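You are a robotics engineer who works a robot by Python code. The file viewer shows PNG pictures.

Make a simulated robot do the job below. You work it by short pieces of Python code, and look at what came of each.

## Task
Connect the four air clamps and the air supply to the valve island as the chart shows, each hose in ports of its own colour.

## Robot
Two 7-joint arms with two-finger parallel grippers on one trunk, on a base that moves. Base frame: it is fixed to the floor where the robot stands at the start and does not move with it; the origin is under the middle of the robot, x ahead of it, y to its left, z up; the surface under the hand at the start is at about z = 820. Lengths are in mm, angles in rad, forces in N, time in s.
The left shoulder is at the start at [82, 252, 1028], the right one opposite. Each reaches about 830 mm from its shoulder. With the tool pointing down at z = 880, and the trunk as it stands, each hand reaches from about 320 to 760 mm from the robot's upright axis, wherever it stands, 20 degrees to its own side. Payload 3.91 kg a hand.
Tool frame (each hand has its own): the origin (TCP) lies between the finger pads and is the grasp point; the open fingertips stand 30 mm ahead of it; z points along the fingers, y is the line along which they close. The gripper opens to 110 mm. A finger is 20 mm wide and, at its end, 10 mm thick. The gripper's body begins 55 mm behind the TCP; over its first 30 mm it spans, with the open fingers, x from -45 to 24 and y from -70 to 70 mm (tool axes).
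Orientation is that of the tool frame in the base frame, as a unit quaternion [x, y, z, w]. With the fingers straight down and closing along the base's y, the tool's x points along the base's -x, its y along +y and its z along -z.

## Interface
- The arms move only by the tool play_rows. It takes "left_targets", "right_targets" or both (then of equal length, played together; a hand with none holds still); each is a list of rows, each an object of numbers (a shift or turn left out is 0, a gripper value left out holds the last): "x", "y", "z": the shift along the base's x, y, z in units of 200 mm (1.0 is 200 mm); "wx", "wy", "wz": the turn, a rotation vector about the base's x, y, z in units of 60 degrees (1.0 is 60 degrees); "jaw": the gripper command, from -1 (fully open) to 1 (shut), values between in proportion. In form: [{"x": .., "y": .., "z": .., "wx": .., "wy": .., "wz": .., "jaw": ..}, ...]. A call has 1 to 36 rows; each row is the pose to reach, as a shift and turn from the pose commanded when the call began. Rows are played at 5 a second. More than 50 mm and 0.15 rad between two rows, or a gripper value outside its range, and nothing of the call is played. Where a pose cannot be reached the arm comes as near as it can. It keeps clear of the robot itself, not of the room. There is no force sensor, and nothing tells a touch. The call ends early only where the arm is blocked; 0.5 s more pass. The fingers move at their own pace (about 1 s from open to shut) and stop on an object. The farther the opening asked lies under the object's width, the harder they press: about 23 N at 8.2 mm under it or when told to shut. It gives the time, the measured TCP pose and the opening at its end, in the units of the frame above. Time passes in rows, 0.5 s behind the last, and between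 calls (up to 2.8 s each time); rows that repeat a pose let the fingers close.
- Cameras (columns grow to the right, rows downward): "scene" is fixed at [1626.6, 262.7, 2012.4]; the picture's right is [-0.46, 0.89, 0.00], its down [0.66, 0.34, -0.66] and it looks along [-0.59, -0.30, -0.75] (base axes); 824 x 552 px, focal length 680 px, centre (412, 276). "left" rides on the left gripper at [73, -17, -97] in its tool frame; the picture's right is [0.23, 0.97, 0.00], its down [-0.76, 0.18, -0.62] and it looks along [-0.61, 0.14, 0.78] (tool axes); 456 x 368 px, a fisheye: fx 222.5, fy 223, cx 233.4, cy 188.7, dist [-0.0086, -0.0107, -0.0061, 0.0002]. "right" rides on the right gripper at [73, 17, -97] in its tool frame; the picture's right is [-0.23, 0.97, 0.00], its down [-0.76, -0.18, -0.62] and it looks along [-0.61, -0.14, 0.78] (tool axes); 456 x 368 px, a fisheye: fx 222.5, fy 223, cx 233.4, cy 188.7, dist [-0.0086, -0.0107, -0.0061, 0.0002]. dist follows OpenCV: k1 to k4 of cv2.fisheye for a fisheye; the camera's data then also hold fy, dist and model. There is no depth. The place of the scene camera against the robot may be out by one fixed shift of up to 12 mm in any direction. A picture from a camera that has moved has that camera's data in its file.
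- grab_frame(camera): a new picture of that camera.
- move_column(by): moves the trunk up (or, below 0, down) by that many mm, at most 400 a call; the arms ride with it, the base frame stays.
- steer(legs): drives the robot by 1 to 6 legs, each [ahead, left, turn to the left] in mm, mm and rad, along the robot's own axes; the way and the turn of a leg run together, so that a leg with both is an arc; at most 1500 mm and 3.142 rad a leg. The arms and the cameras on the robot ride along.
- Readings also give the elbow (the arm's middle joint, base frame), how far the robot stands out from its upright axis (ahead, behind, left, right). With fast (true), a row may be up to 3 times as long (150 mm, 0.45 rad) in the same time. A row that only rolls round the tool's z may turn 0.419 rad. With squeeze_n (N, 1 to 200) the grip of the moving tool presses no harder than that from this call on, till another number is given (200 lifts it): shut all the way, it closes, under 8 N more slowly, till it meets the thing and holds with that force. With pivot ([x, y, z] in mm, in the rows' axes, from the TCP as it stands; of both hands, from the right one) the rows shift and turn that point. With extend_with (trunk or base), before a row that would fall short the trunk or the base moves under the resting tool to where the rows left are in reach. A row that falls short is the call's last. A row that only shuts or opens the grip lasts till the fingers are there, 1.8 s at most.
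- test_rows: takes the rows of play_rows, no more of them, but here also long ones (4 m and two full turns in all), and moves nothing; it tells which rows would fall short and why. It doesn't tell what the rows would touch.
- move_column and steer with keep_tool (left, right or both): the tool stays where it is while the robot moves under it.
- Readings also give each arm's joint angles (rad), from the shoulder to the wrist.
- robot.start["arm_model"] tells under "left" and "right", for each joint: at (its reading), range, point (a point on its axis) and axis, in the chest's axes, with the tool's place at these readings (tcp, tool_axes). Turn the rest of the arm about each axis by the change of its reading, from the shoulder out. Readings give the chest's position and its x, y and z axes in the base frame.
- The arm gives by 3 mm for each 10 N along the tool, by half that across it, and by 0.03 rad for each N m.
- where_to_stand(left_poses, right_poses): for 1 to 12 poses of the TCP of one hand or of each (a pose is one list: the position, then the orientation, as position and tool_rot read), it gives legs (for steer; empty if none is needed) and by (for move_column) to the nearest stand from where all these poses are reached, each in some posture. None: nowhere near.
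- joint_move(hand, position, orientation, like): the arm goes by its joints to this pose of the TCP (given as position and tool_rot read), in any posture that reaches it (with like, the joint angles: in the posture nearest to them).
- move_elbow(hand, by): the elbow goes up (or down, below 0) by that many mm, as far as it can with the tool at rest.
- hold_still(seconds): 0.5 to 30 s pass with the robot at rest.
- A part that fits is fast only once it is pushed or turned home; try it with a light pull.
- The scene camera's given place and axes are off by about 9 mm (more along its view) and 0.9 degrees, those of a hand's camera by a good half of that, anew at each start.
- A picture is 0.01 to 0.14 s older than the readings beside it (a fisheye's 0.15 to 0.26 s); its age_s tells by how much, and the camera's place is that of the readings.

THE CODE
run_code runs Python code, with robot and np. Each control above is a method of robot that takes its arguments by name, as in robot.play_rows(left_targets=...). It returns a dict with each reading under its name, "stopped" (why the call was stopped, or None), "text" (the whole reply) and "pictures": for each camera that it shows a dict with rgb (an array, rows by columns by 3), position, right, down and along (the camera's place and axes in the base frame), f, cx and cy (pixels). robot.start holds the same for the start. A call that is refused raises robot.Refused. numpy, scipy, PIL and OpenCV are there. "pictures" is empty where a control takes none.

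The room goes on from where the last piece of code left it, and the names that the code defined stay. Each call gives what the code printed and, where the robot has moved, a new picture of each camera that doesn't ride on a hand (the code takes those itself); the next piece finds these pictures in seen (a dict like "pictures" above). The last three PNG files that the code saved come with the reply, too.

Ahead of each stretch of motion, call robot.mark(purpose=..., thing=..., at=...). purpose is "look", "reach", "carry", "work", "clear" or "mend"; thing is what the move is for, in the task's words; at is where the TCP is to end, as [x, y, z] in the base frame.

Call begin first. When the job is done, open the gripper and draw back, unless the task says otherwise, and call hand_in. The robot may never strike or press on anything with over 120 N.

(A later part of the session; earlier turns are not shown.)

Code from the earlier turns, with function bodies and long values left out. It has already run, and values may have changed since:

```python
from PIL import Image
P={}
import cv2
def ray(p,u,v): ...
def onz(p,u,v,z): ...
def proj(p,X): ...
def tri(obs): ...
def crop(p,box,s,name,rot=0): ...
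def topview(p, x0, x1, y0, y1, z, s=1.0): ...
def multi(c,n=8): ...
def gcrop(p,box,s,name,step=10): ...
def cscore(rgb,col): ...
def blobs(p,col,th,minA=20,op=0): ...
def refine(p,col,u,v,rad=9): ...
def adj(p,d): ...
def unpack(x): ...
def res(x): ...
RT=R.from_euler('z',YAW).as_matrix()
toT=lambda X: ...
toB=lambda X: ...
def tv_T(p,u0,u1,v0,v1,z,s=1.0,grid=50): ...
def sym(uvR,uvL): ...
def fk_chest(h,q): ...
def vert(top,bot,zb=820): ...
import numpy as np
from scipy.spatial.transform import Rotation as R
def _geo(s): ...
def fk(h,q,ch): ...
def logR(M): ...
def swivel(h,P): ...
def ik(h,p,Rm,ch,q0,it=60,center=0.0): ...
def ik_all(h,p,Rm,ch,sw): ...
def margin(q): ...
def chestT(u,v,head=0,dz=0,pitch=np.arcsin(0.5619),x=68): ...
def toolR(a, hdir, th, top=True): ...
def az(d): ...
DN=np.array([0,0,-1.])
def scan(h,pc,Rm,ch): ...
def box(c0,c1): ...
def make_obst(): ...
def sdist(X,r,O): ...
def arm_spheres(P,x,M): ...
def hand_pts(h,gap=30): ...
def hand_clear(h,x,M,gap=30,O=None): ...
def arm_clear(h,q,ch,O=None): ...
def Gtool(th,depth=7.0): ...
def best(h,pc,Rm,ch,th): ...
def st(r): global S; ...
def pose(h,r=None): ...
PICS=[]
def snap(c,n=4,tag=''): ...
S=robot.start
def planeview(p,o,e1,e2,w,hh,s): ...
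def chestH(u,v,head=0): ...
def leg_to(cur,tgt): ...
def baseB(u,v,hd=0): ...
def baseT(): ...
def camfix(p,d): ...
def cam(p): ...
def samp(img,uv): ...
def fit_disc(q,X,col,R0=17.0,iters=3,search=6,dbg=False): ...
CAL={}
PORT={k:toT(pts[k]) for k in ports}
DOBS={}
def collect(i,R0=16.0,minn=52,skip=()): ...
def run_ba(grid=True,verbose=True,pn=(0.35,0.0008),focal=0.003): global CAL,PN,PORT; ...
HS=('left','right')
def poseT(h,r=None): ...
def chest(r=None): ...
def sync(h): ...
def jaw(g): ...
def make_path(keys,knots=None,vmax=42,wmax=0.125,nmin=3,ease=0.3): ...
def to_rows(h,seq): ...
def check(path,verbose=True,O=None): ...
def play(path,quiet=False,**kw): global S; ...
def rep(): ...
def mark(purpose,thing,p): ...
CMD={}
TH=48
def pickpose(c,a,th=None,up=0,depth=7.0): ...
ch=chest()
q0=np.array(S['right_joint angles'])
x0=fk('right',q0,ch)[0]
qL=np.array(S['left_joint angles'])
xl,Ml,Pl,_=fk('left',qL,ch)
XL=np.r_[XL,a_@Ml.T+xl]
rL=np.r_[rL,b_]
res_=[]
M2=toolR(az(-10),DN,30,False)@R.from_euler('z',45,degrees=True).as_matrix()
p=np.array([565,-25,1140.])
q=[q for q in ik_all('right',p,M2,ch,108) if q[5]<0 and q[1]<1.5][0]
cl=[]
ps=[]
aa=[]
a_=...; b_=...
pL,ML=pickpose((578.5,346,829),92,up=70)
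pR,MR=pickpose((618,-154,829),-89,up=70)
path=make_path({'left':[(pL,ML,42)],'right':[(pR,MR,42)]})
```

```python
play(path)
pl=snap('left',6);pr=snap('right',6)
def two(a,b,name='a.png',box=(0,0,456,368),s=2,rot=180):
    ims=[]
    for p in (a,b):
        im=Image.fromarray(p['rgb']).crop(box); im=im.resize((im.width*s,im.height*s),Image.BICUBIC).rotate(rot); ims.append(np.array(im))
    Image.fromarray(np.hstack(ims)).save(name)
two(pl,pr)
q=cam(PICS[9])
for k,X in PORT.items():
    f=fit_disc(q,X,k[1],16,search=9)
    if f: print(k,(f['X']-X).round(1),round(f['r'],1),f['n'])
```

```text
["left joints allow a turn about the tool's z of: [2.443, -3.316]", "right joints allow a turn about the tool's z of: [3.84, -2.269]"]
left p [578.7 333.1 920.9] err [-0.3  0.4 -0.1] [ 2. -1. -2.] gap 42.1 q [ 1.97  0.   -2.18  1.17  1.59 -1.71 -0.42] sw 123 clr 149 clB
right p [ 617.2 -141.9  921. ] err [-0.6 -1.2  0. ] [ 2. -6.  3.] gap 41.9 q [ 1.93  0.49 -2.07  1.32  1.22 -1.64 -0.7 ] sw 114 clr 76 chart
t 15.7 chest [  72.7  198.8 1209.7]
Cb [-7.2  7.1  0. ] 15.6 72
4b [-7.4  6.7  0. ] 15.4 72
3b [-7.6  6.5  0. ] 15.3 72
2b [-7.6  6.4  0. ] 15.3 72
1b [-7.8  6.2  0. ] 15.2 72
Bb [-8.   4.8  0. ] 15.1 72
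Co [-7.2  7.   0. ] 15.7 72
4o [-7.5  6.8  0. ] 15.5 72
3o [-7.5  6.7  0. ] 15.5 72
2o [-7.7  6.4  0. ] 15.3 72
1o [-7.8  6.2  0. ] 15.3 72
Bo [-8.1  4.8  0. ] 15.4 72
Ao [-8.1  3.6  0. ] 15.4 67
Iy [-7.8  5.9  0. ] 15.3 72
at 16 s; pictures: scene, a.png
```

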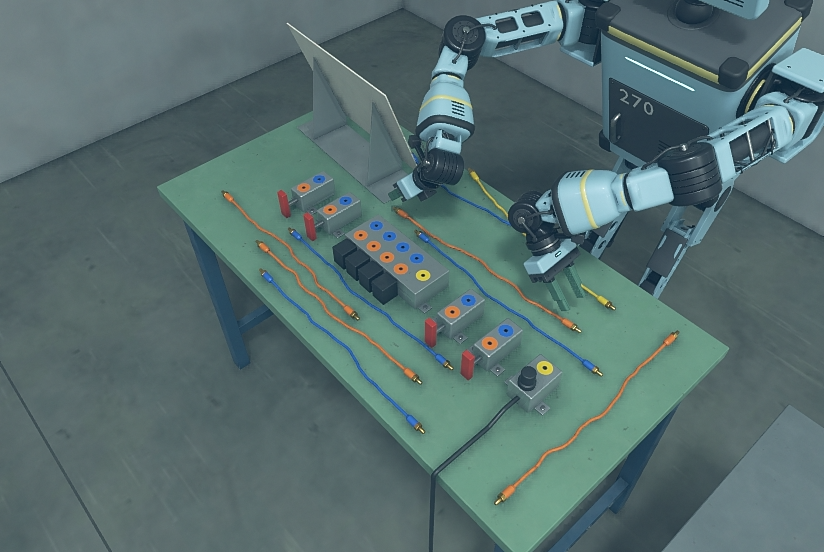

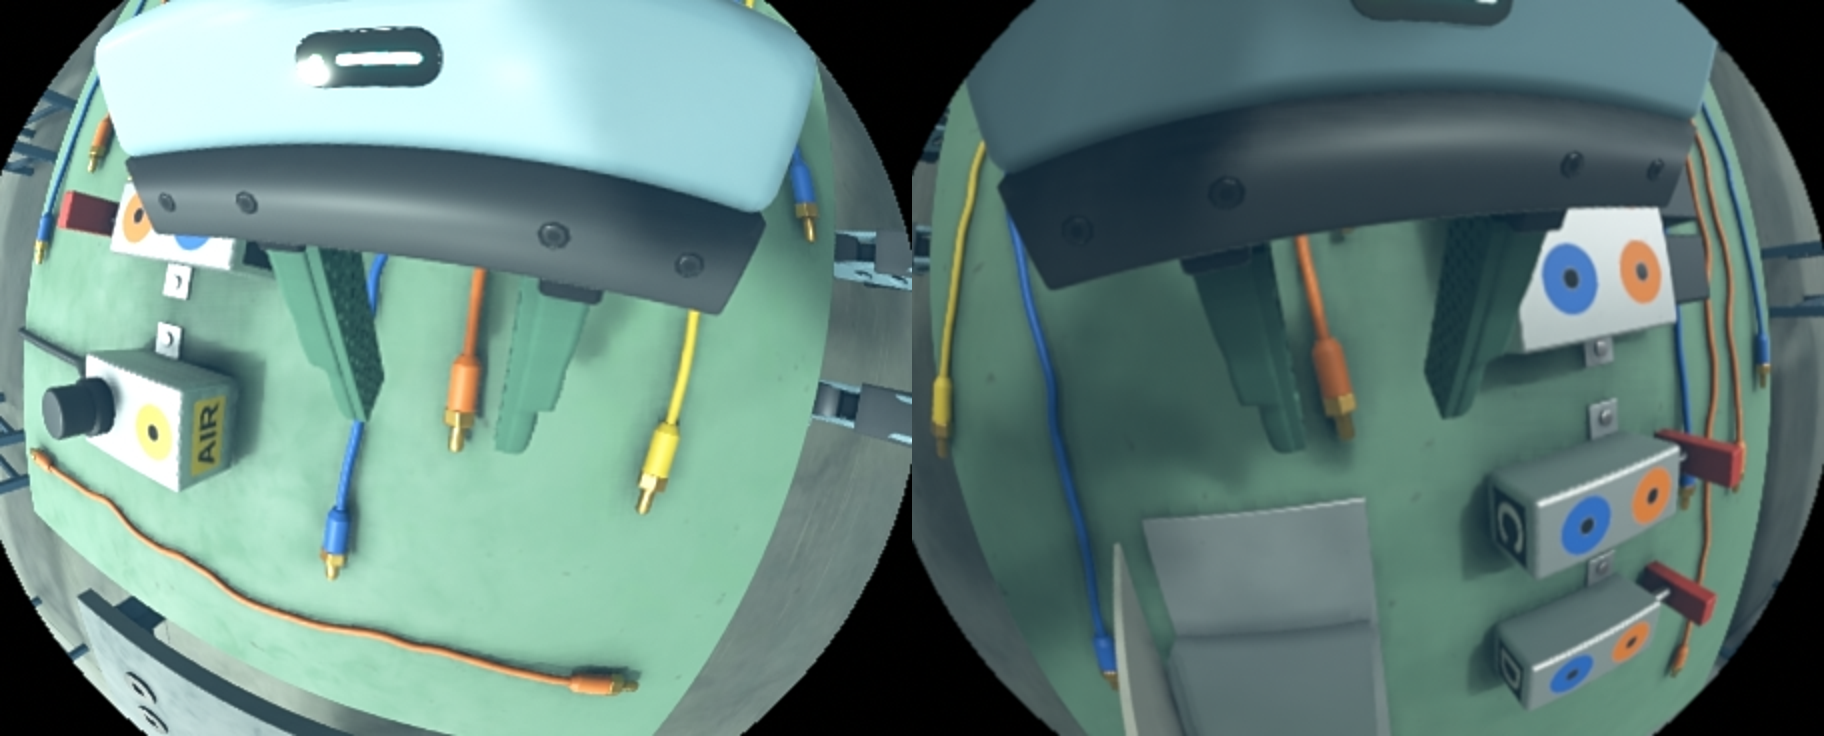

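```python
def collect(i,R0=16.0,minn=52,skip=(),tol=13,search=9):
    p=PICS[i]; q=cam(p); o={}
    for k,X in PORT.items():
        if k in skip: continue
        d=X-q['position']; d/=np.linalg.norm(d)
        if d@q['along']<0.5 or -d[2]<0.3: continue
        f=fit_disc(q,X,k[1],R0,iters=4,search=search)
        if f and f['n']>=minn and abs(f['r']-15.7)<1.0 and np.linalg.norm(f['X']-X)<tol: o[k]=(f['uv'],0.15 if f['n']>68 else 0.4)
    DOBS[i]=o; return list(o)
for i in (9,10,11): print(collect(i))
run_ba()
for i in (9,10,11): print(collect(i))
run_ba(pn=(0.5,0.001))
for i in PN: print(i,PN[i][:3].round(2),(1000*PN[i][3:]).round(1))
```

```text
['Cb', '4b', '3b', '2b', '1b', 'Bb', 'Co', '4o', '3o', '2o', '1o', 'Bo', 'Ao', 'Iy']
['Sy']
['Db', 'Cb', '4b', 'Co', '4o']
cost 21.9 313
scene [-10.86  -3.73   8.74] [-0.0009 -0.0074  0.0024  0.0015] sd [5.6  4.88 4.93] [0.0032 0.0036 0.0026 0.003 ]
left [-0.25 -0.02 -0.11] [ 0.0108  0.0039  0.0028 -0.0007] sd [1.83 1.01 1.39] [0.0021 0.0033 0.0017 0.002 ]
right [ 4.36 -4.78  5.18] [-0.0019  0.      0.0094  0.0002] sd [0.64 0.6  1.  ] [0.0013 0.0013 0.0017 0.0014]
{'Db': [718.5, -356.7], 'Cb': [719.2, -246.9], '4b': [719.9, -127.9], '3b': [720.2, -79.9], '2b': [720.5, -31.9], '1b': [720.8, 16.1], 'Bb': [721.8, 183.1], 'Ab': [722.5, 293.0], 'Do': [766.5, -357.0], 'Co': [767.2, -247.2], '4o': [767.9, -128.2], '3o': [768.2, -80.2], '2o': [768.5, -32.2], '1o': [768.8, 15.8], 'Bo': [769.8, 182.8], 'Ao': [770.5, 292.7], 'Iy': [745.1, 63.9], 'Sy': [733.1, 408.1]} z 873.08 sd [0.9  0.85 0.63]
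0s:18/0.02 1l:8/0.04/0.1,0.5 2r:11/0.04/0.2,0.6 5r:12/0.05/0.5,2.5 6l:10/0.04/0.2,1.2 7r:13/0.05/0.4,1.6 8l:8/0.04/0.2,0.8 9r:14/0.04/0.1,0.6 10l:1/0.01/0.1,0.1 11r:5/0.03/0.0,0.1
['Cb', '4b', '3b', '2b', '1b', 'Bb', 'Co', '4o', '3o', '2o', '1o', 'Bo', 'Ao', 'Iy']
['Sy']
['Db', 'Cb', '4b', 'Do', 'Co', '4o']
cost 18.4 315
scene [-10.57  -3.74   8.66] [-0.0009 -0.0076  0.0022  0.0015] sd [5.72 4.89 4.97] [0.0032 0.0037 0.0027 0.003 ]
left [-0.1  -0.18 -0.19] [ 0.0104  0.0038  0.0024 -0.0006] sd [1.87 1.14 1.54] [0.0023 0.0033 0.0018 0.0021]
right [ 4.21 -4.76  4.92] [-0.0021  0.0003  0.0092  0.0005] sd [0.69 0.68 1.18] [0.0014 0.0013 0.0019 0.0015]
{'Db': [718.6, -356.6], 'Cb': [719.3, -246.8], '4b': [720.0, -127.9], '3b': [720.2, -79.9], '2b': [720.5, -31.9], '1b': [720.8, 16.1], 'Bb': [721.8, 183.1], 'Ab': [722.4, 293.1], 'Do': [766.6, -356.9], 'Co': [767.3, -247.1], '4o': [768.0, -128.2], '3o': [768.2, -80.2], '2o': [768.5, -32.2], '1o': [768.8, 15.8], 'Bo': [769.8, 182.8], 'Ao': [770.4, 292.8], 'Iy': [745.1, 63.9], 'Sy': [733.1, 408.1]} z 873.2 sd [1.07 0.95 0.67]
0s:18/0.02 1l:8/0.04/0.2,0.4 2r:11/0.04/0.4,0.6 5r:12/0.05/0.7,2.3 6l:10/0.04/0.3,1.1 7r:13/0.05/0.5,1.4 8l:8/0.04/0.3,0.8 9r:14/0.04/0.2,0.8 10l:1/0.01/0.2,0.2 11r:6/0.04/0.1,0.2
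1 [-0.13 -0.09 -0.11] [ 0.2 -0.4  0.1]
2 [ 0.14 -0.17  0.28] [ 0.5  0.2 -0.3]
5 [ 0.46  0.5  -0.04] [-1.5  1.6 -0.4]
6 [0.18 0.19 0.16] [-0.5  0.9 -0.5]
7 [-0.43 -0.06 -0.25] [ 0.2 -1.3  0.4]
8 [ 0.02 -0.23 -0.14] [ 0.7 -0.2  0.4]
9 [-0.05 -0.22  0.09] [ 0.3 -0.4  0.6]
10 [-0.08  0.12  0.09] [-0.1 -0.1  0.1]
11 [-0.05 -0.05  0.  ] [ 0.1  0.1 -0.1]
at 16 s; pictures: none, as the robot has not moved
```

```python
def toolcam(c):
    """camera in tool axes"""
    ps=[p for p in PICS if p['cam']==c]; Ps=[];As=[]
    for p in ps:
        q=cam(p); x,M=poseT(c,p['S']); Ps.append(M.T@(q['position']-x)); As.append(M.T@np.stack([q['right'],q['down'],q['along']],1))
    q=dict(q); q['position']=np.median(Ps,0); A=R.from_matrix(As).mean().as_matrix(); q['right'],q['down'],q['along']=A.T
    return q,np.std(Ps,0)
for c in HS: q,sd=toolcam(c); print(c,q['position'].round(2),sd.round(2),q['along'].round(4),q['right'].round(4))
def zoom(p,center,half,s,marks=(),lines=(),rot=True,gain=1.0):
    x0=int(round(center[0]))-half[0];y0=int(round(center[1]))-half[1]
    im=Image.fromarray(p['rgb']).crop((x0,y0,x0+2*half[0],y0+2*half[1])); im=np.array(im.resize((im.width*s,im.height*s),Image.BICUBIC))
    if gain!=1: im=np.clip(im*gain,0,255).astype(np.uint8)
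    f=lambda uv:(int(round((uv[0]-x0+.5)*s-.5)),int(round((uv[1]-y0+.5)*s-.5)))
    for uv in marks: cv2.drawMarker(im,f(uv),(255,0,255),cv2.MARKER_CROSS,9,1)
    for L in lines: cv2.polylines(im,[np.array([f(uv) for uv in L])],False,(255,255,255),1)
    return im[::-1,::-1].copy() if rot else im
ims=[]
for c,p in (('left',pl),('right',pr)):
    q,_=toolcam(c); g=p['S'][c+'_finger_gap']/2; L=[]
    for sg in (-1,1):
        L.append(proj(q,[(10,sg*g,-40),(10,sg*g,30),(-10,sg*g,30),(-10,sg*g,-40)])); L.append(proj(q,[(10,sg*g,30),(10,sg*(g+10),30),(10,sg*(g+10),0)]))
    ims.append(zoom(p,proj(q,(0,0,5)),(62,62),7,lines=L,gain=1 if c=='left' else 1.6))
Image.fromarray(np.hstack(ims)).save('a.png')
```

```text
left [ 73.12 -17.25 -98.89] [0.43 0.61 0.96] [-0.5978  0.1435  0.7887] [ 0.2283  0.9736 -0.0041]
right [ 72.22  21.3  -90.72] [1.43 0.97 0.58] [-0.6083 -0.1404  0.7812] [-0.233   0.9725 -0.0067]
at 16 s; pictures: a.png
```

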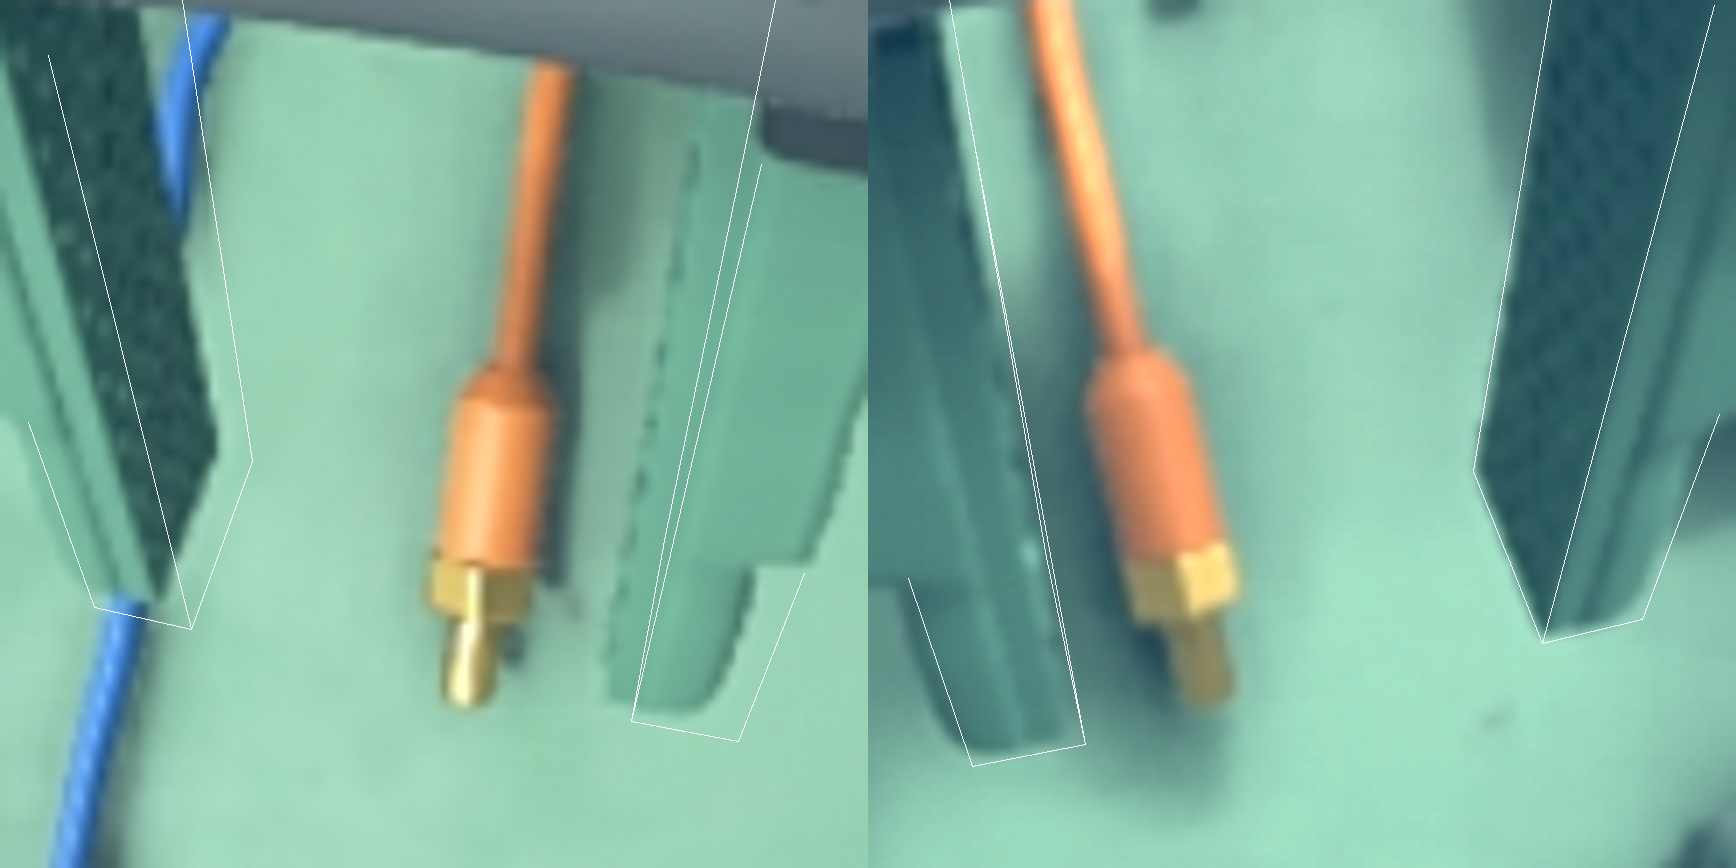

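```python
# nominal mount from the pictures themselves
for c in HS:
    for i,p in enumerate(PICS):
        if p['cam']==c:
            q=camfix(p,np.zeros(6)); x,M=poseT(c,p['S']); print(i,c,(M.T@(q['position']-x)).round(2),(M.T@q['along']).round(4),(M.T@q['right']).round(4))
def gz(p,center,half=14,s=15,gain=1.0):
    x0=int(round(center[0]))-half;y0=int(round(center[1]))-half
    im=Image.fromarray(p['rgb']).crop((x0,y0,x0+2*half,y0+2*half)); im=np.array(im.resize((im.width*s,im.height*s),Image.BICUBIC)).astype(float)
    im=np.clip((im-im.min())/(im.max()-im.min())*255,0,255).astype(np.uint8).copy()
    for u in range((x0//5+1)*5,x0+2*half,5):
        x=int((u-x0+.5)*s); cv2.putText(im,str(u),(x-12,12),0,0.4,(255,0,255))
        for v in range((y0//5+1)*5,y0+2*half,5):
            y=int((v-y0+.5)*s); cv2.circle(im,(x,y),1,(255,0,255),-1); cv2.putText(im,str(v),(0,y+4),0,0.4,(255,0,255))
    return im
rows_=[]
for c,ii in (('left',(8,10)),('right',(7,11))):
    q,_=toolcam(c); row=[]
    for i in ii:
        g=PICS[i]['S'][c+'_finger_gap']/2
        for sg in (-1,1): row.append(gz(PICS[i],proj(q,(0,sg*(g+3),30)),20,11))
    rows_.append(np.hstack(row))
Image.fromarray(np.vstack(rows_)).save('a.png')
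```

```text
1 left [ 72.6 -17.3 -96.4] [-0.6071  0.1415  0.7819] [0.2276 0.9738 0.0004]
4 left [ 73.5  -17.1  -98.85] [-0.6068  0.1423  0.782 ] [ 0.2278  0.9737 -0.0004]
6 left [ 73.5  -17.1  -98.85] [-0.6068  0.1423  0.782 ] [ 0.2278  0.9737 -0.0004]
8 left [ 72.89 -17.85 -98.95] [-0.6058  0.1415  0.7829] [0.2293 0.9734 0.0015]
10 left [ 72.5  -15.97 -98.26] [-0.6069  0.1409  0.7822] [0.2271 0.9739 0.0007]
2 right [ 73.34  18.75 -97.5 ] [-0.6077 -0.1398  0.7818] [-0.2249  0.9744 -0.0006]
3 right [ 73.93  16.25 -98.52] [-0.6065 -0.1414  0.7824] [-0.2262  0.9741  0.0007]
5 right [ 73.93  16.25 -98.52] [-0.6065 -0.1414  0.7824] [-0.2262  0.9741  0.0007]
7 right [ 70.38  18.35 -97.03] [-0.606  -0.1402  0.783 ] [-0.226   0.9741 -0.0004]
9 right [ 70.94  16.99 -97.56] [-0.607  -0.1384  0.7825] [-0.2259  0.9741 -0.003 ]
11 right [ 71.73  17.08 -97.28] [-0.6064 -0.1405  0.7826] [-0.2278  0.9737 -0.0017]
at 16 s; pictures: a.png
```

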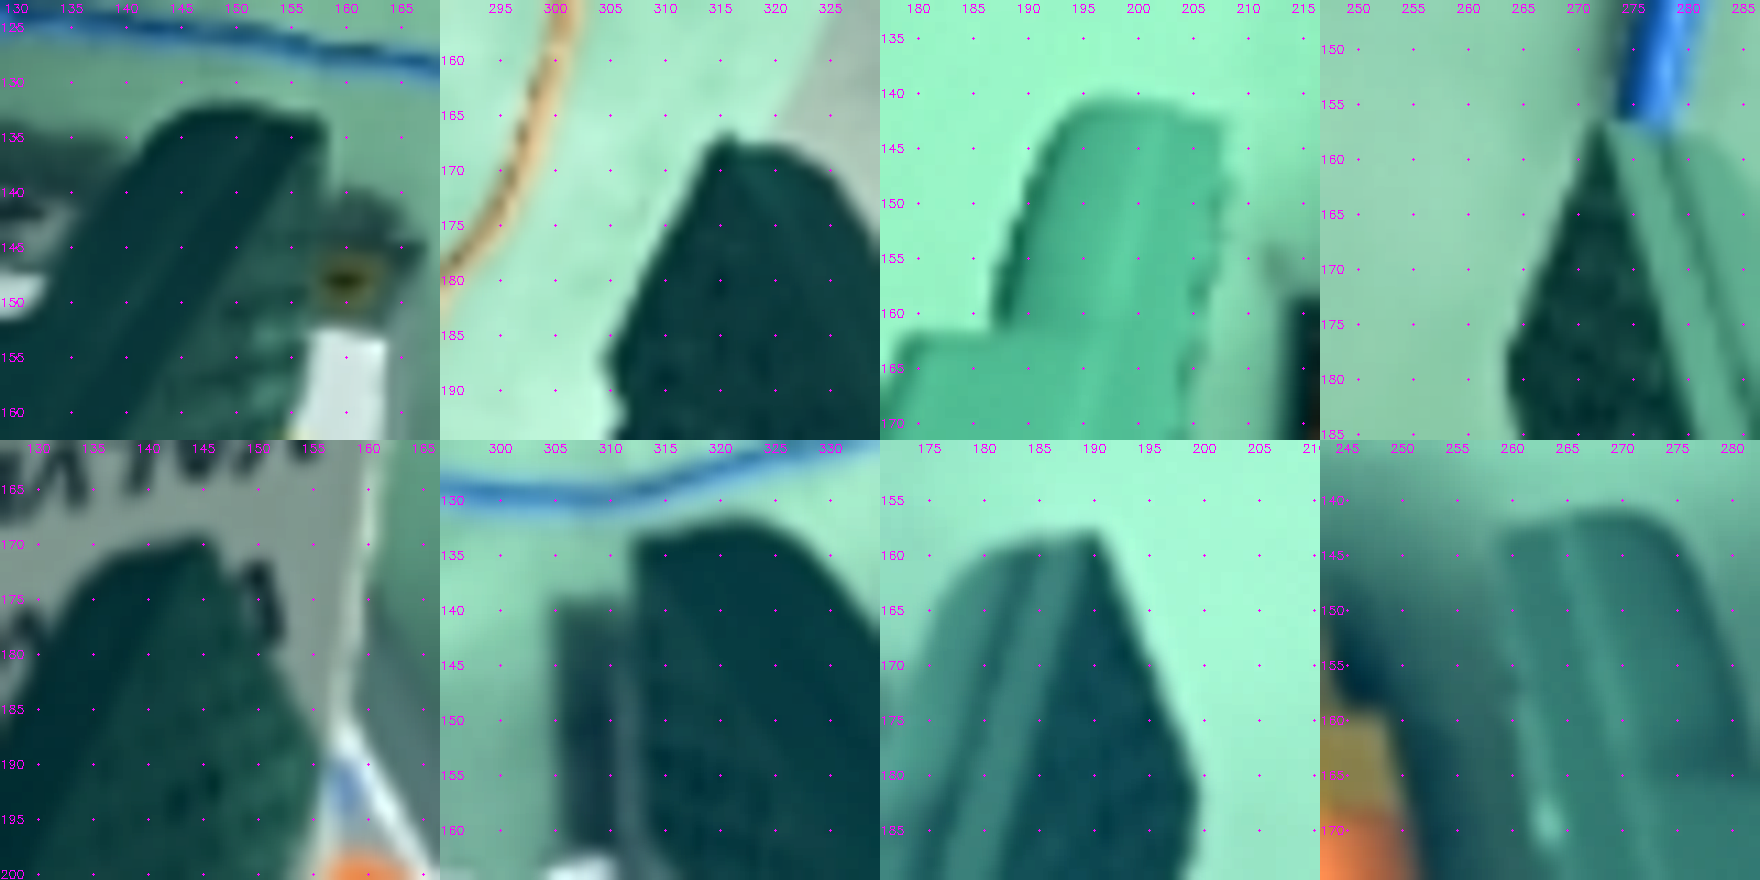

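```python
MOUNT={}
for c,sg in (('left',-1),('right',1)):
    al=np.array([-0.607,-0.1412*sg,0.782]); ri=np.array([-0.2266*sg,0.974,0]); al/=np.linalg.norm(al); ri-=al*(al@ri); ri/=np.linalg.norm(ri)
    MOUNT[c]=(np.array([73,17.*sg,-97]),np.stack([ri,np.cross(al,ri),al],1))
FOBS=[('left',110,-1,1,(158.2,133.0)),('left',110,1,1,(315,166.3)),('left',110,1,-1,(304.5,187)),('left',42,-1,1,(208,142.3)),('left',42,1,1,(271.7,156)),('left',42,1,-1,(263.3,178.3)),
('right',110,-1,1,(145.7,168.8)),('right',110,-1,-1,(156.2,188.7)),('right',110,1,1,(311.7,133.5)),('right',42,-1,1,(190.3,157.2)),('right',42,-1,-1,(199.7,181.5)),('right',42,1,1,(258.3,143.7))]
WREAD=1.0
def basecam(p):
    c=p['cam']; q=dict(p)
    A=np.stack([p['right'],p['down'],p['along']],1); U,_,Vt=np.linalg.svd(A); A=RT.T@(U@Vt); pos=toT(p['position'])
    if c!='scene':
        x,M=poseT(c,p['S']); p2=x+M@MOUNT[c][0]; A2=M@MOUNT[c][1]
        pos=pos+WREAD*(p2-pos); A=R.from_rotvec(WREAD*logR(A2@A.T)).as_matrix()@A
    q['position']=pos; q['right'],q['down'],q['along']=A.T; return q
def applyd(q,d):
    q=dict(q); A=np.stack([q['right'],q['down'],q['along']],1); q['position']=q['position']+A@d[:3]; A=A@R.from_rotvec(d[3:6]).as_matrix(); q['right'],q['down'],q['along']=A.T
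    if len(d)>6:
        q['f']=q['f']*(1+d[6])
        if 'fy' in q: q['fy']=q['fy']*(1+d[6])
    return q
def camfix(p,d): return applyd(basecam(p),d)
def tcam(c,d=None,p=None):
    q=dict(p or P[c]); q['position']=MOUNT[c][0]; q['right'],q['down'],q['along']=MOUNT[c][1].T
    return applyd(q,CAL[c] if d is None else d)
src=open('ba.py').read(); src=src[src.index('def run_ba'):]
src=src.replace("for i in nz: r.append(nz[i]/np.repeat(pn,3))","""for i in nz: r.append(nz[i]/np.repeat(pn,3))
        fg=x[-3:]; r.append(fg/[0.4,0.2,0.6]); tc={c:tcam(c,cal[c]) for c in cs[1:]}
        for c,g,sg,sx,uv in FOBS: r.append((proj(tc[c],(sx*(10+fg[0]),sg*(g/2+fg[1]),30+fg[2]))-uv)/0.5)""").replace("np.zeros(6*len(hid))]","np.zeros(6*len(hid)+3)]").replace("print('cost',","print('finger',f.x[-3:].round(2),'cost',")
exec(src); open('ba2.py','w').write(src)
for WREAD in (0.0,0.5,1.0):
    print('W',WREAD); run_ba(pn=(0.4,0.001))
```

```text
W 0.0
finger [-0.48  0.43  0.06] cost 34.1 342
scene [-9.73 -4.62  6.95] [-0.0015 -0.008   0.0006  0.0015] sd [5.32 4.86 4.67] [0.0032 0.0034 0.0024 0.0029]
left [-4.22 -0.56 -2.21] [ 0.0097  0.0112  0.0011 -0.0026] sd [0.34 0.43 0.95] [0.0016 0.0015 0.0013 0.0016]
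right [ 3.64 -4.54  4.99] [-0.0025  0.0012  0.0073  0.0002] sd [0.26 0.37 0.75] [0.001  0.0011 0.0013 0.0014]
{'Db': [719.5, -356.2], 'Cb': [719.9, -246.5], '4b': [720.4, -127.6], '3b': [720.6, -79.6], '2b': [720.7, -31.6], '1b': [720.9, 16.4], 'Bb': [721.6, 183.5], 'Ab': [722.0, 293.4], 'Do': [767.5, -356.4], 'Co': [767.9, -246.7], '4o': [768.4, -127.7], '3o': [768.6, -79.7], '2o': [768.7, -31.7], '1o': [768.9, 16.3], 'Bo': [769.6, 183.3], 'Ao': [770.0, 293.2], 'Iy': [745.1, 64.3], 'Sy': [732.4, 408.7]} z 873.56 sd [0.78 0.66 0.58]
0s:18/0.02 1l:8/0.04/0.1,0.2 2r:11/0.04/0.3,0.8 5r:12/0.05/0.5,2.9 6l:10/0.04/0.2,1.2 7r:13/0.05/0.3,1.2 8l:8/0.04/0.2,0.9 9r:14/0.05/0.3,1.2 10l:1/0.05/0.4,0.7 11r:6/0.04/0.3,0.4
W 0.5
finger [-0.48  0.49 -0.21] cost 32.9 342
scene [-9.99 -5.88  4.9 ] [-0.0021 -0.0079 -0.0001  0.0016] sd [5.33 4.93 4.63] [0.0032 0.0034 0.0024 0.0029]
left [-4.2  -0.28 -2.82] [ 0.0098  0.0111 -0.0003 -0.0026] sd [0.34 0.43 0.93] [0.0016 0.0015 0.0013 0.0016]
right [ 3.49 -4.42  4.59] [-0.0032  0.0024  0.0067  0.0002] sd [0.24 0.38 0.76] [0.001  0.001  0.0013 0.0014]
{'Db': [719.9, -356.4], 'Cb': [720.2, -246.6], '4b': [720.5, -127.7], '3b': [720.7, -79.7], '2b': [720.8, -31.7], '1b': [721.0, 16.3], 'Bb': [721.4, 183.4], 'Ab': [721.8, 293.5], 'Do': [767.9, -356.5], 'Co': [768.2, -246.8], '4o': [768.5, -127.8], '3o': [768.7, -79.8], '2o': [768.8, -31.8], '1o': [769.0, 16.2], 'Bo': [769.4, 183.3], 'Ao': [769.8, 293.4], 'Iy': [745.1, 64.2], 'Sy': [732.0, 409.0]} z 874.05 sd [0.78 0.66 0.58]
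0s:18/0.03 1l:8/0.04/0.2,0.6 2r:11/0.04/0.4,1.6 5r:12/0.06/0.3,1.6 6l:10/0.04/0.2,1.2 7r:13/0.04/0.2,0.7 8l:8/0.05/0.2,1.0 9r:14/0.05/0.3,1.8 10l:1/0.05/0.5,0.7 11r:6/0.03/0.3,0.6
W 1.0
finger [-0.48  0.56 -0.55] cost 39.7 342
scene [-10.06  -7.02   3.1 ] [-0.0026 -0.0078 -0.0009  0.0016] sd [5.36 5.01 4.61] [0.0032 0.0035 0.0024 0.0029]
left [-4.21  0.03 -3.46] [ 0.0099  0.0113 -0.0017 -0.0027] sd [0.35 0.45 0.92] [0.0016 0.0016 0.0013 0.0017]
right [ 3.39 -4.25  4.12] [-0.0038  0.0032  0.006   0.0003] sd [0.24 0.41 0.77] [0.001  0.001  0.0014 0.0014]
{'Db': [720.3, -356.4], 'Cb': [720.5, -246.7], '4b': [720.7, -127.7], '3b': [720.8, -79.7], '2b': [720.9, -31.7], '1b': [721.0, 16.3], 'Bb': [721.3, 183.4], 'Ab': [721.5, 293.7], 'Do': [768.3, -356.5], 'Co': [768.5, -246.8], '4o': [768.7, -127.8], '3o': [768.8, -79.8], '2o': [768.9, -31.8], '1o': [769.0, 16.2], 'Bo': [769.3, 183.3], 'Ao': [769.5, 293.6], 'Iy': [745.1, 64.2], 'Sy': [731.5, 409.3]} z 874.62 sd [0.79 0.66 0.59]
0s:18/0.03 1l:8/0.04/0.2,1.0 2r:11/0.04/0.6,2.8 5r:12/0.09/0.4,1.4 6l:10/0.05/0.3,1.2 7r:13/0.04/0.1,0.7 8l:8/0.07/0.2,1.5 9r:14/0.05/0.5,2.6 10l:1/0.05/0.6,0.7 11r:6/0.03/0.4,0.7
at 16 s; pictures: none, as the robot has not moved
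```

```python
WREAD=0.5; run_ba(verbose=False,pn=(0.5,0.0012))
def camn(i):
    p=PICS[i]; d=CAL[p['cam']].copy()
    if i in PN: d[:6]+=PN[i]
    return camfix(p,d)
def strip(q,c,a,z,half=(45,18),s=8,grid=True):
    e=az(a); n=np.array([-e[1],e[0],0]); ss,tt=np.meshgrid(np.arange(-half[0],half[0],1/s),np.arange(half[1],-half[1],-1/s))
    X=np.array([c[0],c[1],z])+ss[...,None]*e+tt[...,None]*n
    uv=proj(q,X.reshape(-1,3)).astype(np.float32); im=cv2.remap(q['rgb'],uv[:,0].reshape(ss.shape),uv[:,1].reshape(ss.shape),cv2.INTER_CUBIC)
    if grid:
        for x in range(-40,41,5):
            for y in range(-15,16,5): cv2.circle(im,(int((x+half[0])*s),int((half[1]-y)*s)),2 if (x==0 or y==0) else 1,(255,0,255),-1)
            if x%10==0: cv2.putText(im,str(x),(int((x+half[0])*s)-8,12),0,0.4,(255,255,255))
    return im
colL=[strip(camn(i),(576,347),92,828) for i in (10,8,7,0)]
colR=[strip(camn(i),(614,-152),-89,828) for i in (11,9,2,0)]
Image.fromarray(np.hstack([np.vstack(colL),np.vstack(colR)])).save('a.png')
```

```text
at 16 s; pictures: a.png
```

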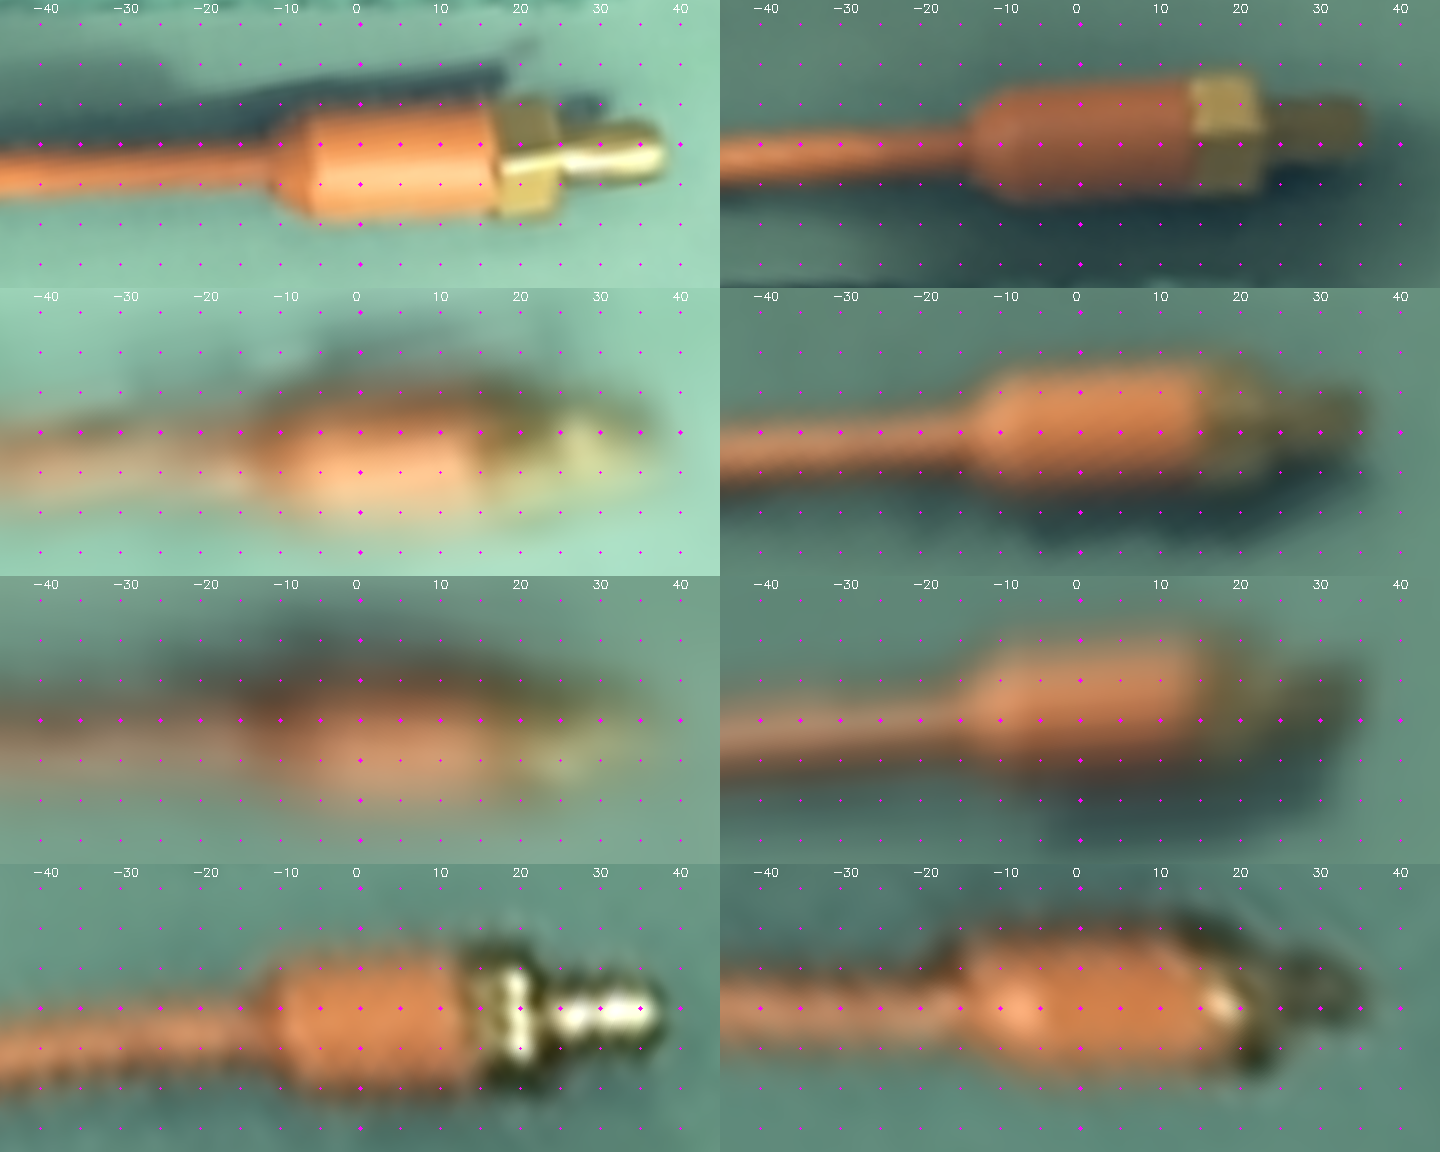

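```python
DEP=6.3; ZP=827.0
def fromstrip(c,a,s,t,da):
    e=az(a); n=np.array([-e[1],e[0],0]); X=np.array([c[0],c[1],ZP])+s*e+t*n; return X,a+da
cL,aL=fromstrip((576,347),92,5,-2.2,1.5); cR,aR=fromstrip((614,-152),-89,2.7,0.8,2.7); print(cL,aL,cR,aR)
def descend(pl_,gap=30,ths=None):
    keys={}
    for h,(c,a) in pl_.items():
        th=(ths or {}).get(h,TH)
        p1,M=pickpose(c,a,th,up=22,depth=DEP); p2,_=pickpose(c,a,th,depth=DEP); g=gap[h] if isinstance(gap,dict) else gap
        keys[h]=[(p1,M,g),(p2,M,g)]
    return make_path(keys,vmax=20,ease=0.35)
def addgrip(path,g):
    for h in path: path[h]=list(path[h])+[(path[h][-1][0],path[h][-1][1],g)]
    return path
path=descend({'left':(cL,aL),'right':(cR,aR)}); rp=check(path)
if min(rp[h][1][0] for h in rp)>3:
    play(addgrip(path,0))
    pl=snap('left',6);pr=snap('right',6)
    def both(half=(60,55),s=7,c=(0,0,15),**kw):
        Image.fromarray(np.hstack([zoom(p,proj(tcam(p['cam']),c),half,s,**kw) for p in (pl,pr)])).save('a.png')
    both()
```

```text
[578.02416234 352.07373303 827.        ] 93.5 [ 614.84699965 -154.68562685  827.        ] -86.3
left rows 5 arm (93, 'table', 10, 4) hand (15, 'table', 69, 4) margin 0.30 err 0.000 [ 1.81 -0.03 -2.21  1.01  1.52 -1.65 -0.42] sw 121
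right rows 5 arm (75, 'chart', 6, 4) hand (15, 'table', 69, 4) margin 0.37 err 0.000 [ 1.79  0.45 -2.09  1.23  1.14 -1.54 -0.69] sw 115
arm-arm 127
every row is in reach
["left joints allow a turn about the tool's z of: [2.443, -3.316]", "right joints allow a turn about the tool's z of: [3.84, -2.269]"]
left p [577.8 338.1 850.4] err [-1.  -0.7  0.7] [ 2.  1. -2.] gap 13.3 q [ 1.83 -0.05 -2.24  1.02  1.55 -1.63 -0.42] sw 123 clr 96 table
right p [ 614.3 -141.2  848.4] err [ 0.3  0.2 -1.3] [ 0. -1. -5.] gap 15.7 q [ 1.81  0.44 -2.12  1.23  1.16 -1.52 -0.69] sw 117 clr 74 chart
t 17.6 chest [  73.9  198.6 1209.9]
at 18 s; pictures: scene, a.png
```

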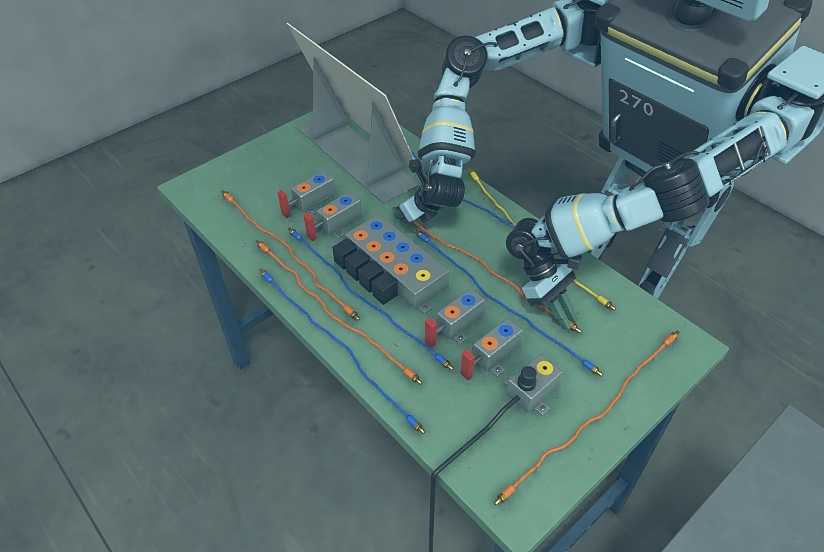

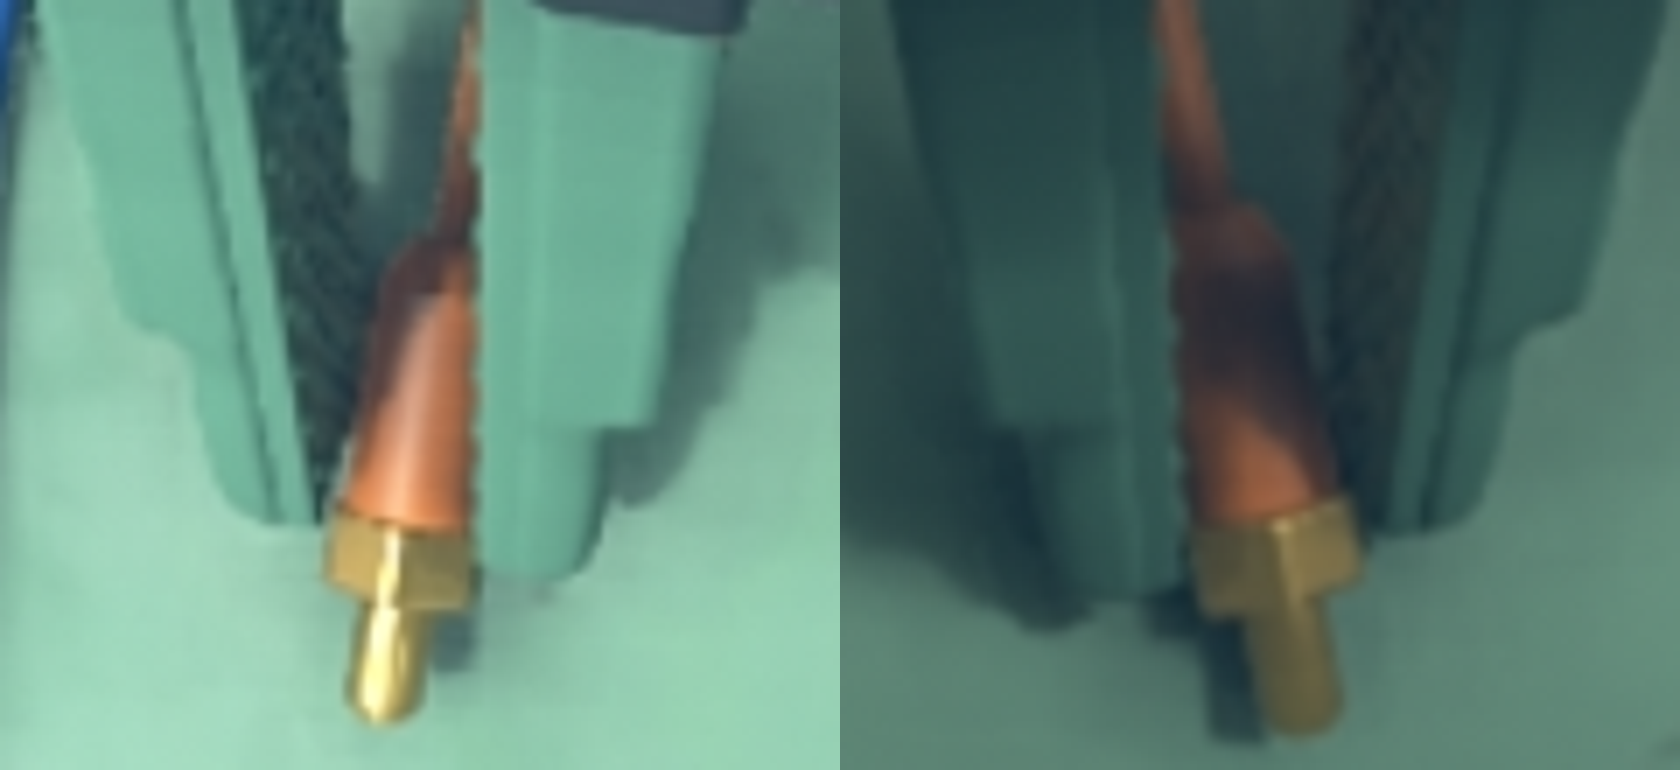

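```python
PROF=[(0,2.2),(-1.5,3.7),(-3,4),(-14,4),(-14,7.5),(-22,7.5),(-22,7),(-44,7),(-50,3.2),(-60,3)]
def plug_lines(q,tip,a):
    a=a/np.linalg.norm(a); w=tip-20*a-q['position']; n=np.cross(a,w); n/=np.linalg.norm(n); m=np.cross(a,n)
    L=[proj(q,[tip+s*a+sg*r*n for s,r in PROF]) for sg in (-1,1)]
    ph=np.linspace(0,np.pi,15); m=m if m@w<0 else -m
    for s,r in ((-14,7.5),(-22,7),(-44,7)): L.append(proj(q,tip+s*a+r*(np.cos(ph)[:,None]*n+np.sin(ph)[:,None]*m)))
    ph=np.linspace(0,2*np.pi,25); L.append(proj(q,tip+2.2*(np.cos(ph)[:,None]*n+np.sin(ph)[:,None]*m)))
    return L
def nominal(th=None):
    t=np.radians(th or TH); a=np.array([np.sin(t),0,np.cos(t)]); return Gtool(th or TH,DEP)+33*a,a
INH={h:nominal() for h in HS}
def showin(ps=None,half=(45,50),s=9,name='a.png',lines=True):
    ims=[]
    for p in (ps or (pl,pr)):
        h=p['cam']; q=tcam(h); tip,a=INH[h]; c=proj(q,tip-15*a)
        sub=p['rgb'][int(c[1])-40:int(c[1])+40,int(c[0])-40:int(c[0])+40]
        ims.append(zoom(p,c,half,s,lines=plug_lines(q,tip,a) if lines else (),gain=min(2.0,235/np.percentile(sub,98))))
    Image.fromarray(np.hstack(ims)).save(name)
pl=snap('left',8);pr=snap('right',8); showin()
```

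```text
at 18 s; pictures: a.png
```

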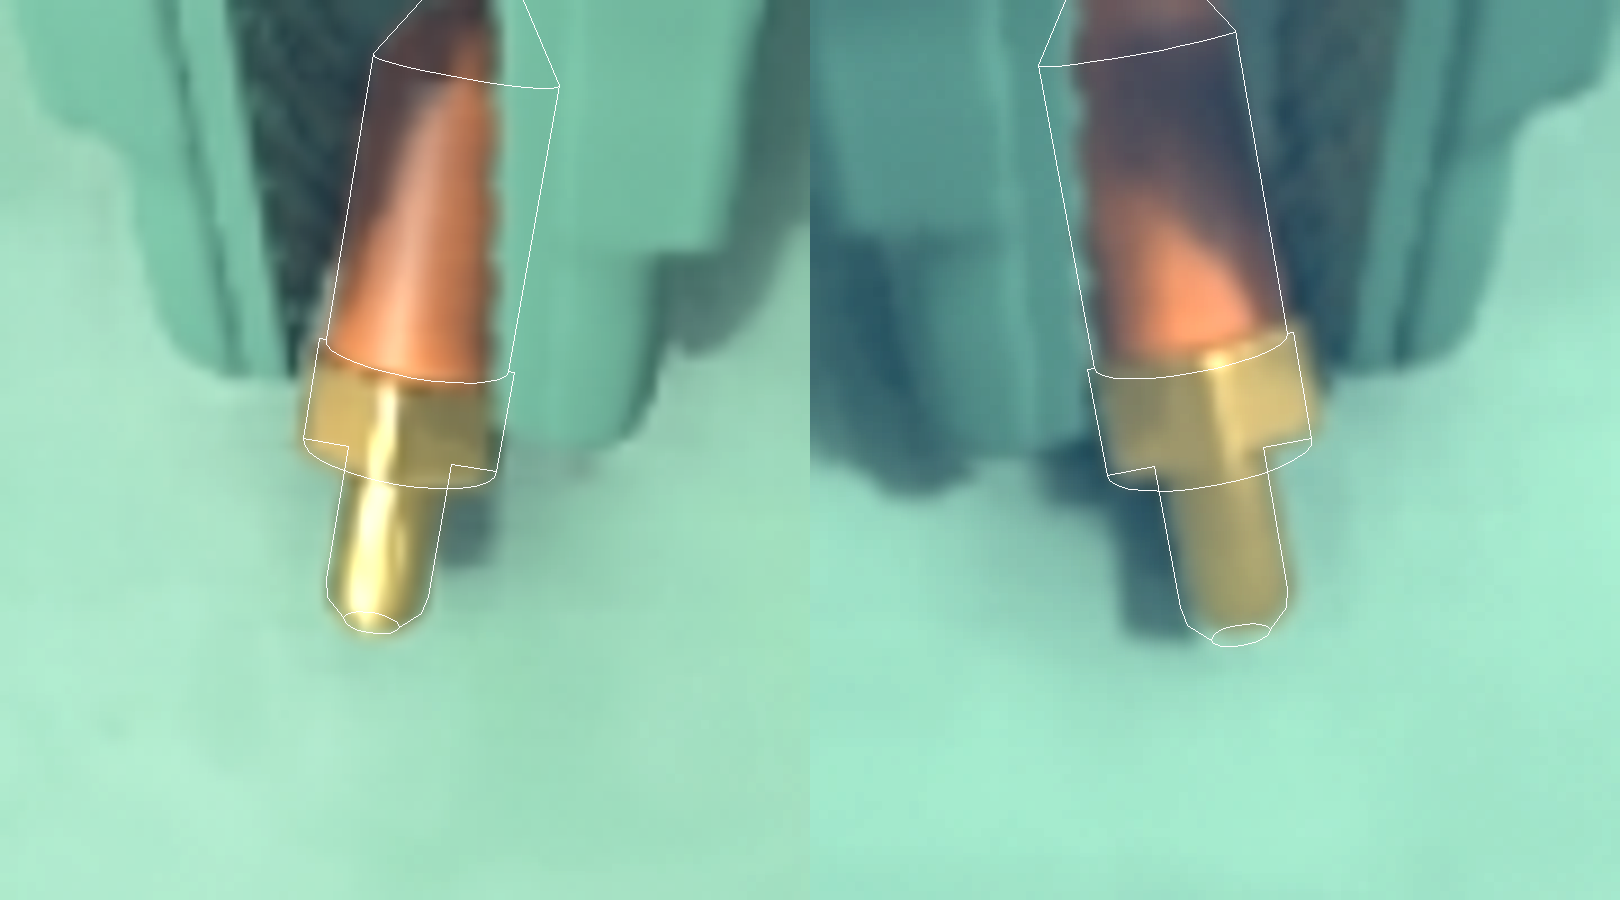

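```python
def slerp(M0,M1,t): return R.from_rotvec(t*R.from_matrix(M1@M0.T).as_rotvec()).as_matrix()@M0
def Gof(h): tip,a=INH[h]; return tip-33*a
def atG(h,G,M,g=0): return (np.array(G,float)-M@Gof(h),M,g)
def insM(h,a_):
    tip,a=INH[h]; y=np.array([0,1.,0]); hh=np.cross(a,y); hh/=np.linalg.norm(hh); y=np.cross(hh,a)
    d=az(a_); return np.stack([DN,np.cross(d,DN),d],1)@np.stack([a,y,hh],1).T
def Gnow(h): return CMD[h][0]+CMD[h][1]@Gof(h)
AZ={'left':-10,'right':-25}; MI={h:insM(h,AZ[h]) for h in HS}; print(np.abs(MI['left']-toolR(DN,az(-10),TH,False)).max())
M0={h:CMD[h][1] for h in HS}
keys={'left':[atG('left',(579,347,850),M0['left']),atG('left',(605,290,950),slerp(M0['left'],MI['left'],0.5))],
      'right':[atG('right',(615,-150,850),M0['right']),atG('right',(640,-115,950),slerp(M0['right'],MI['right'],0.5))]}
path=make_path(keys,vmax=30,wmax=0.12); rp=check(path)
mark('carry','orange hose',atG('right',PORT['4o']+[0,0,19],MI['right'])[0])
play(path)
pl=snap('left',6);pr=snap('right',6); showin(); two(pl,pr,'b.png')
gcrop(seen['scene'] if False else snap('scene',2),(340,120,640,380),5,'c.png',20)
```

```text
1.1102230246251565e-16
left rows 22 arm (98, 'table', 10, 0) hand (19, 'table', 69, 0) margin 0.30 err 0.000 [ 2.05  0.32 -1.9   1.57  1.42 -1.35  0.43] sw 107
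right rows 22 arm (70, 'chart', 6, 19) hand (17, 'island', 0, 0) margin 0.36 err 0.000 [ 1.92  0.75 -1.77  1.63  1.11 -1.47  0.34] sw 98
arm-arm 108
every row is in reach
["left joints allow a turn about the tool's z of: [3.316, -2.618]", "right joints allow a turn about the tool's z of: [2.793, -3.316]"]
left p [592.7 288.2 975.9] err [-2.5 -1.9  1.5] [4. 2. 0.] gap 13.1 q [ 2.11  0.29 -2.    1.57  1.49 -1.28  0.44] sw 113 clr 232 clA
right p [ 628.3 -109.3  972.2] err [ 0.2  0.1 -0.6] [ 1. -2.  3.] gap 15.6 q [ 1.95  0.74 -1.82  1.62  1.13 -1.44  0.34] sw 101 clr 70 chart
t 22.5 chest [  73.6  197.9 1209.8]
at 23 s; pictures: scene, a.png, b.png, c.png
```

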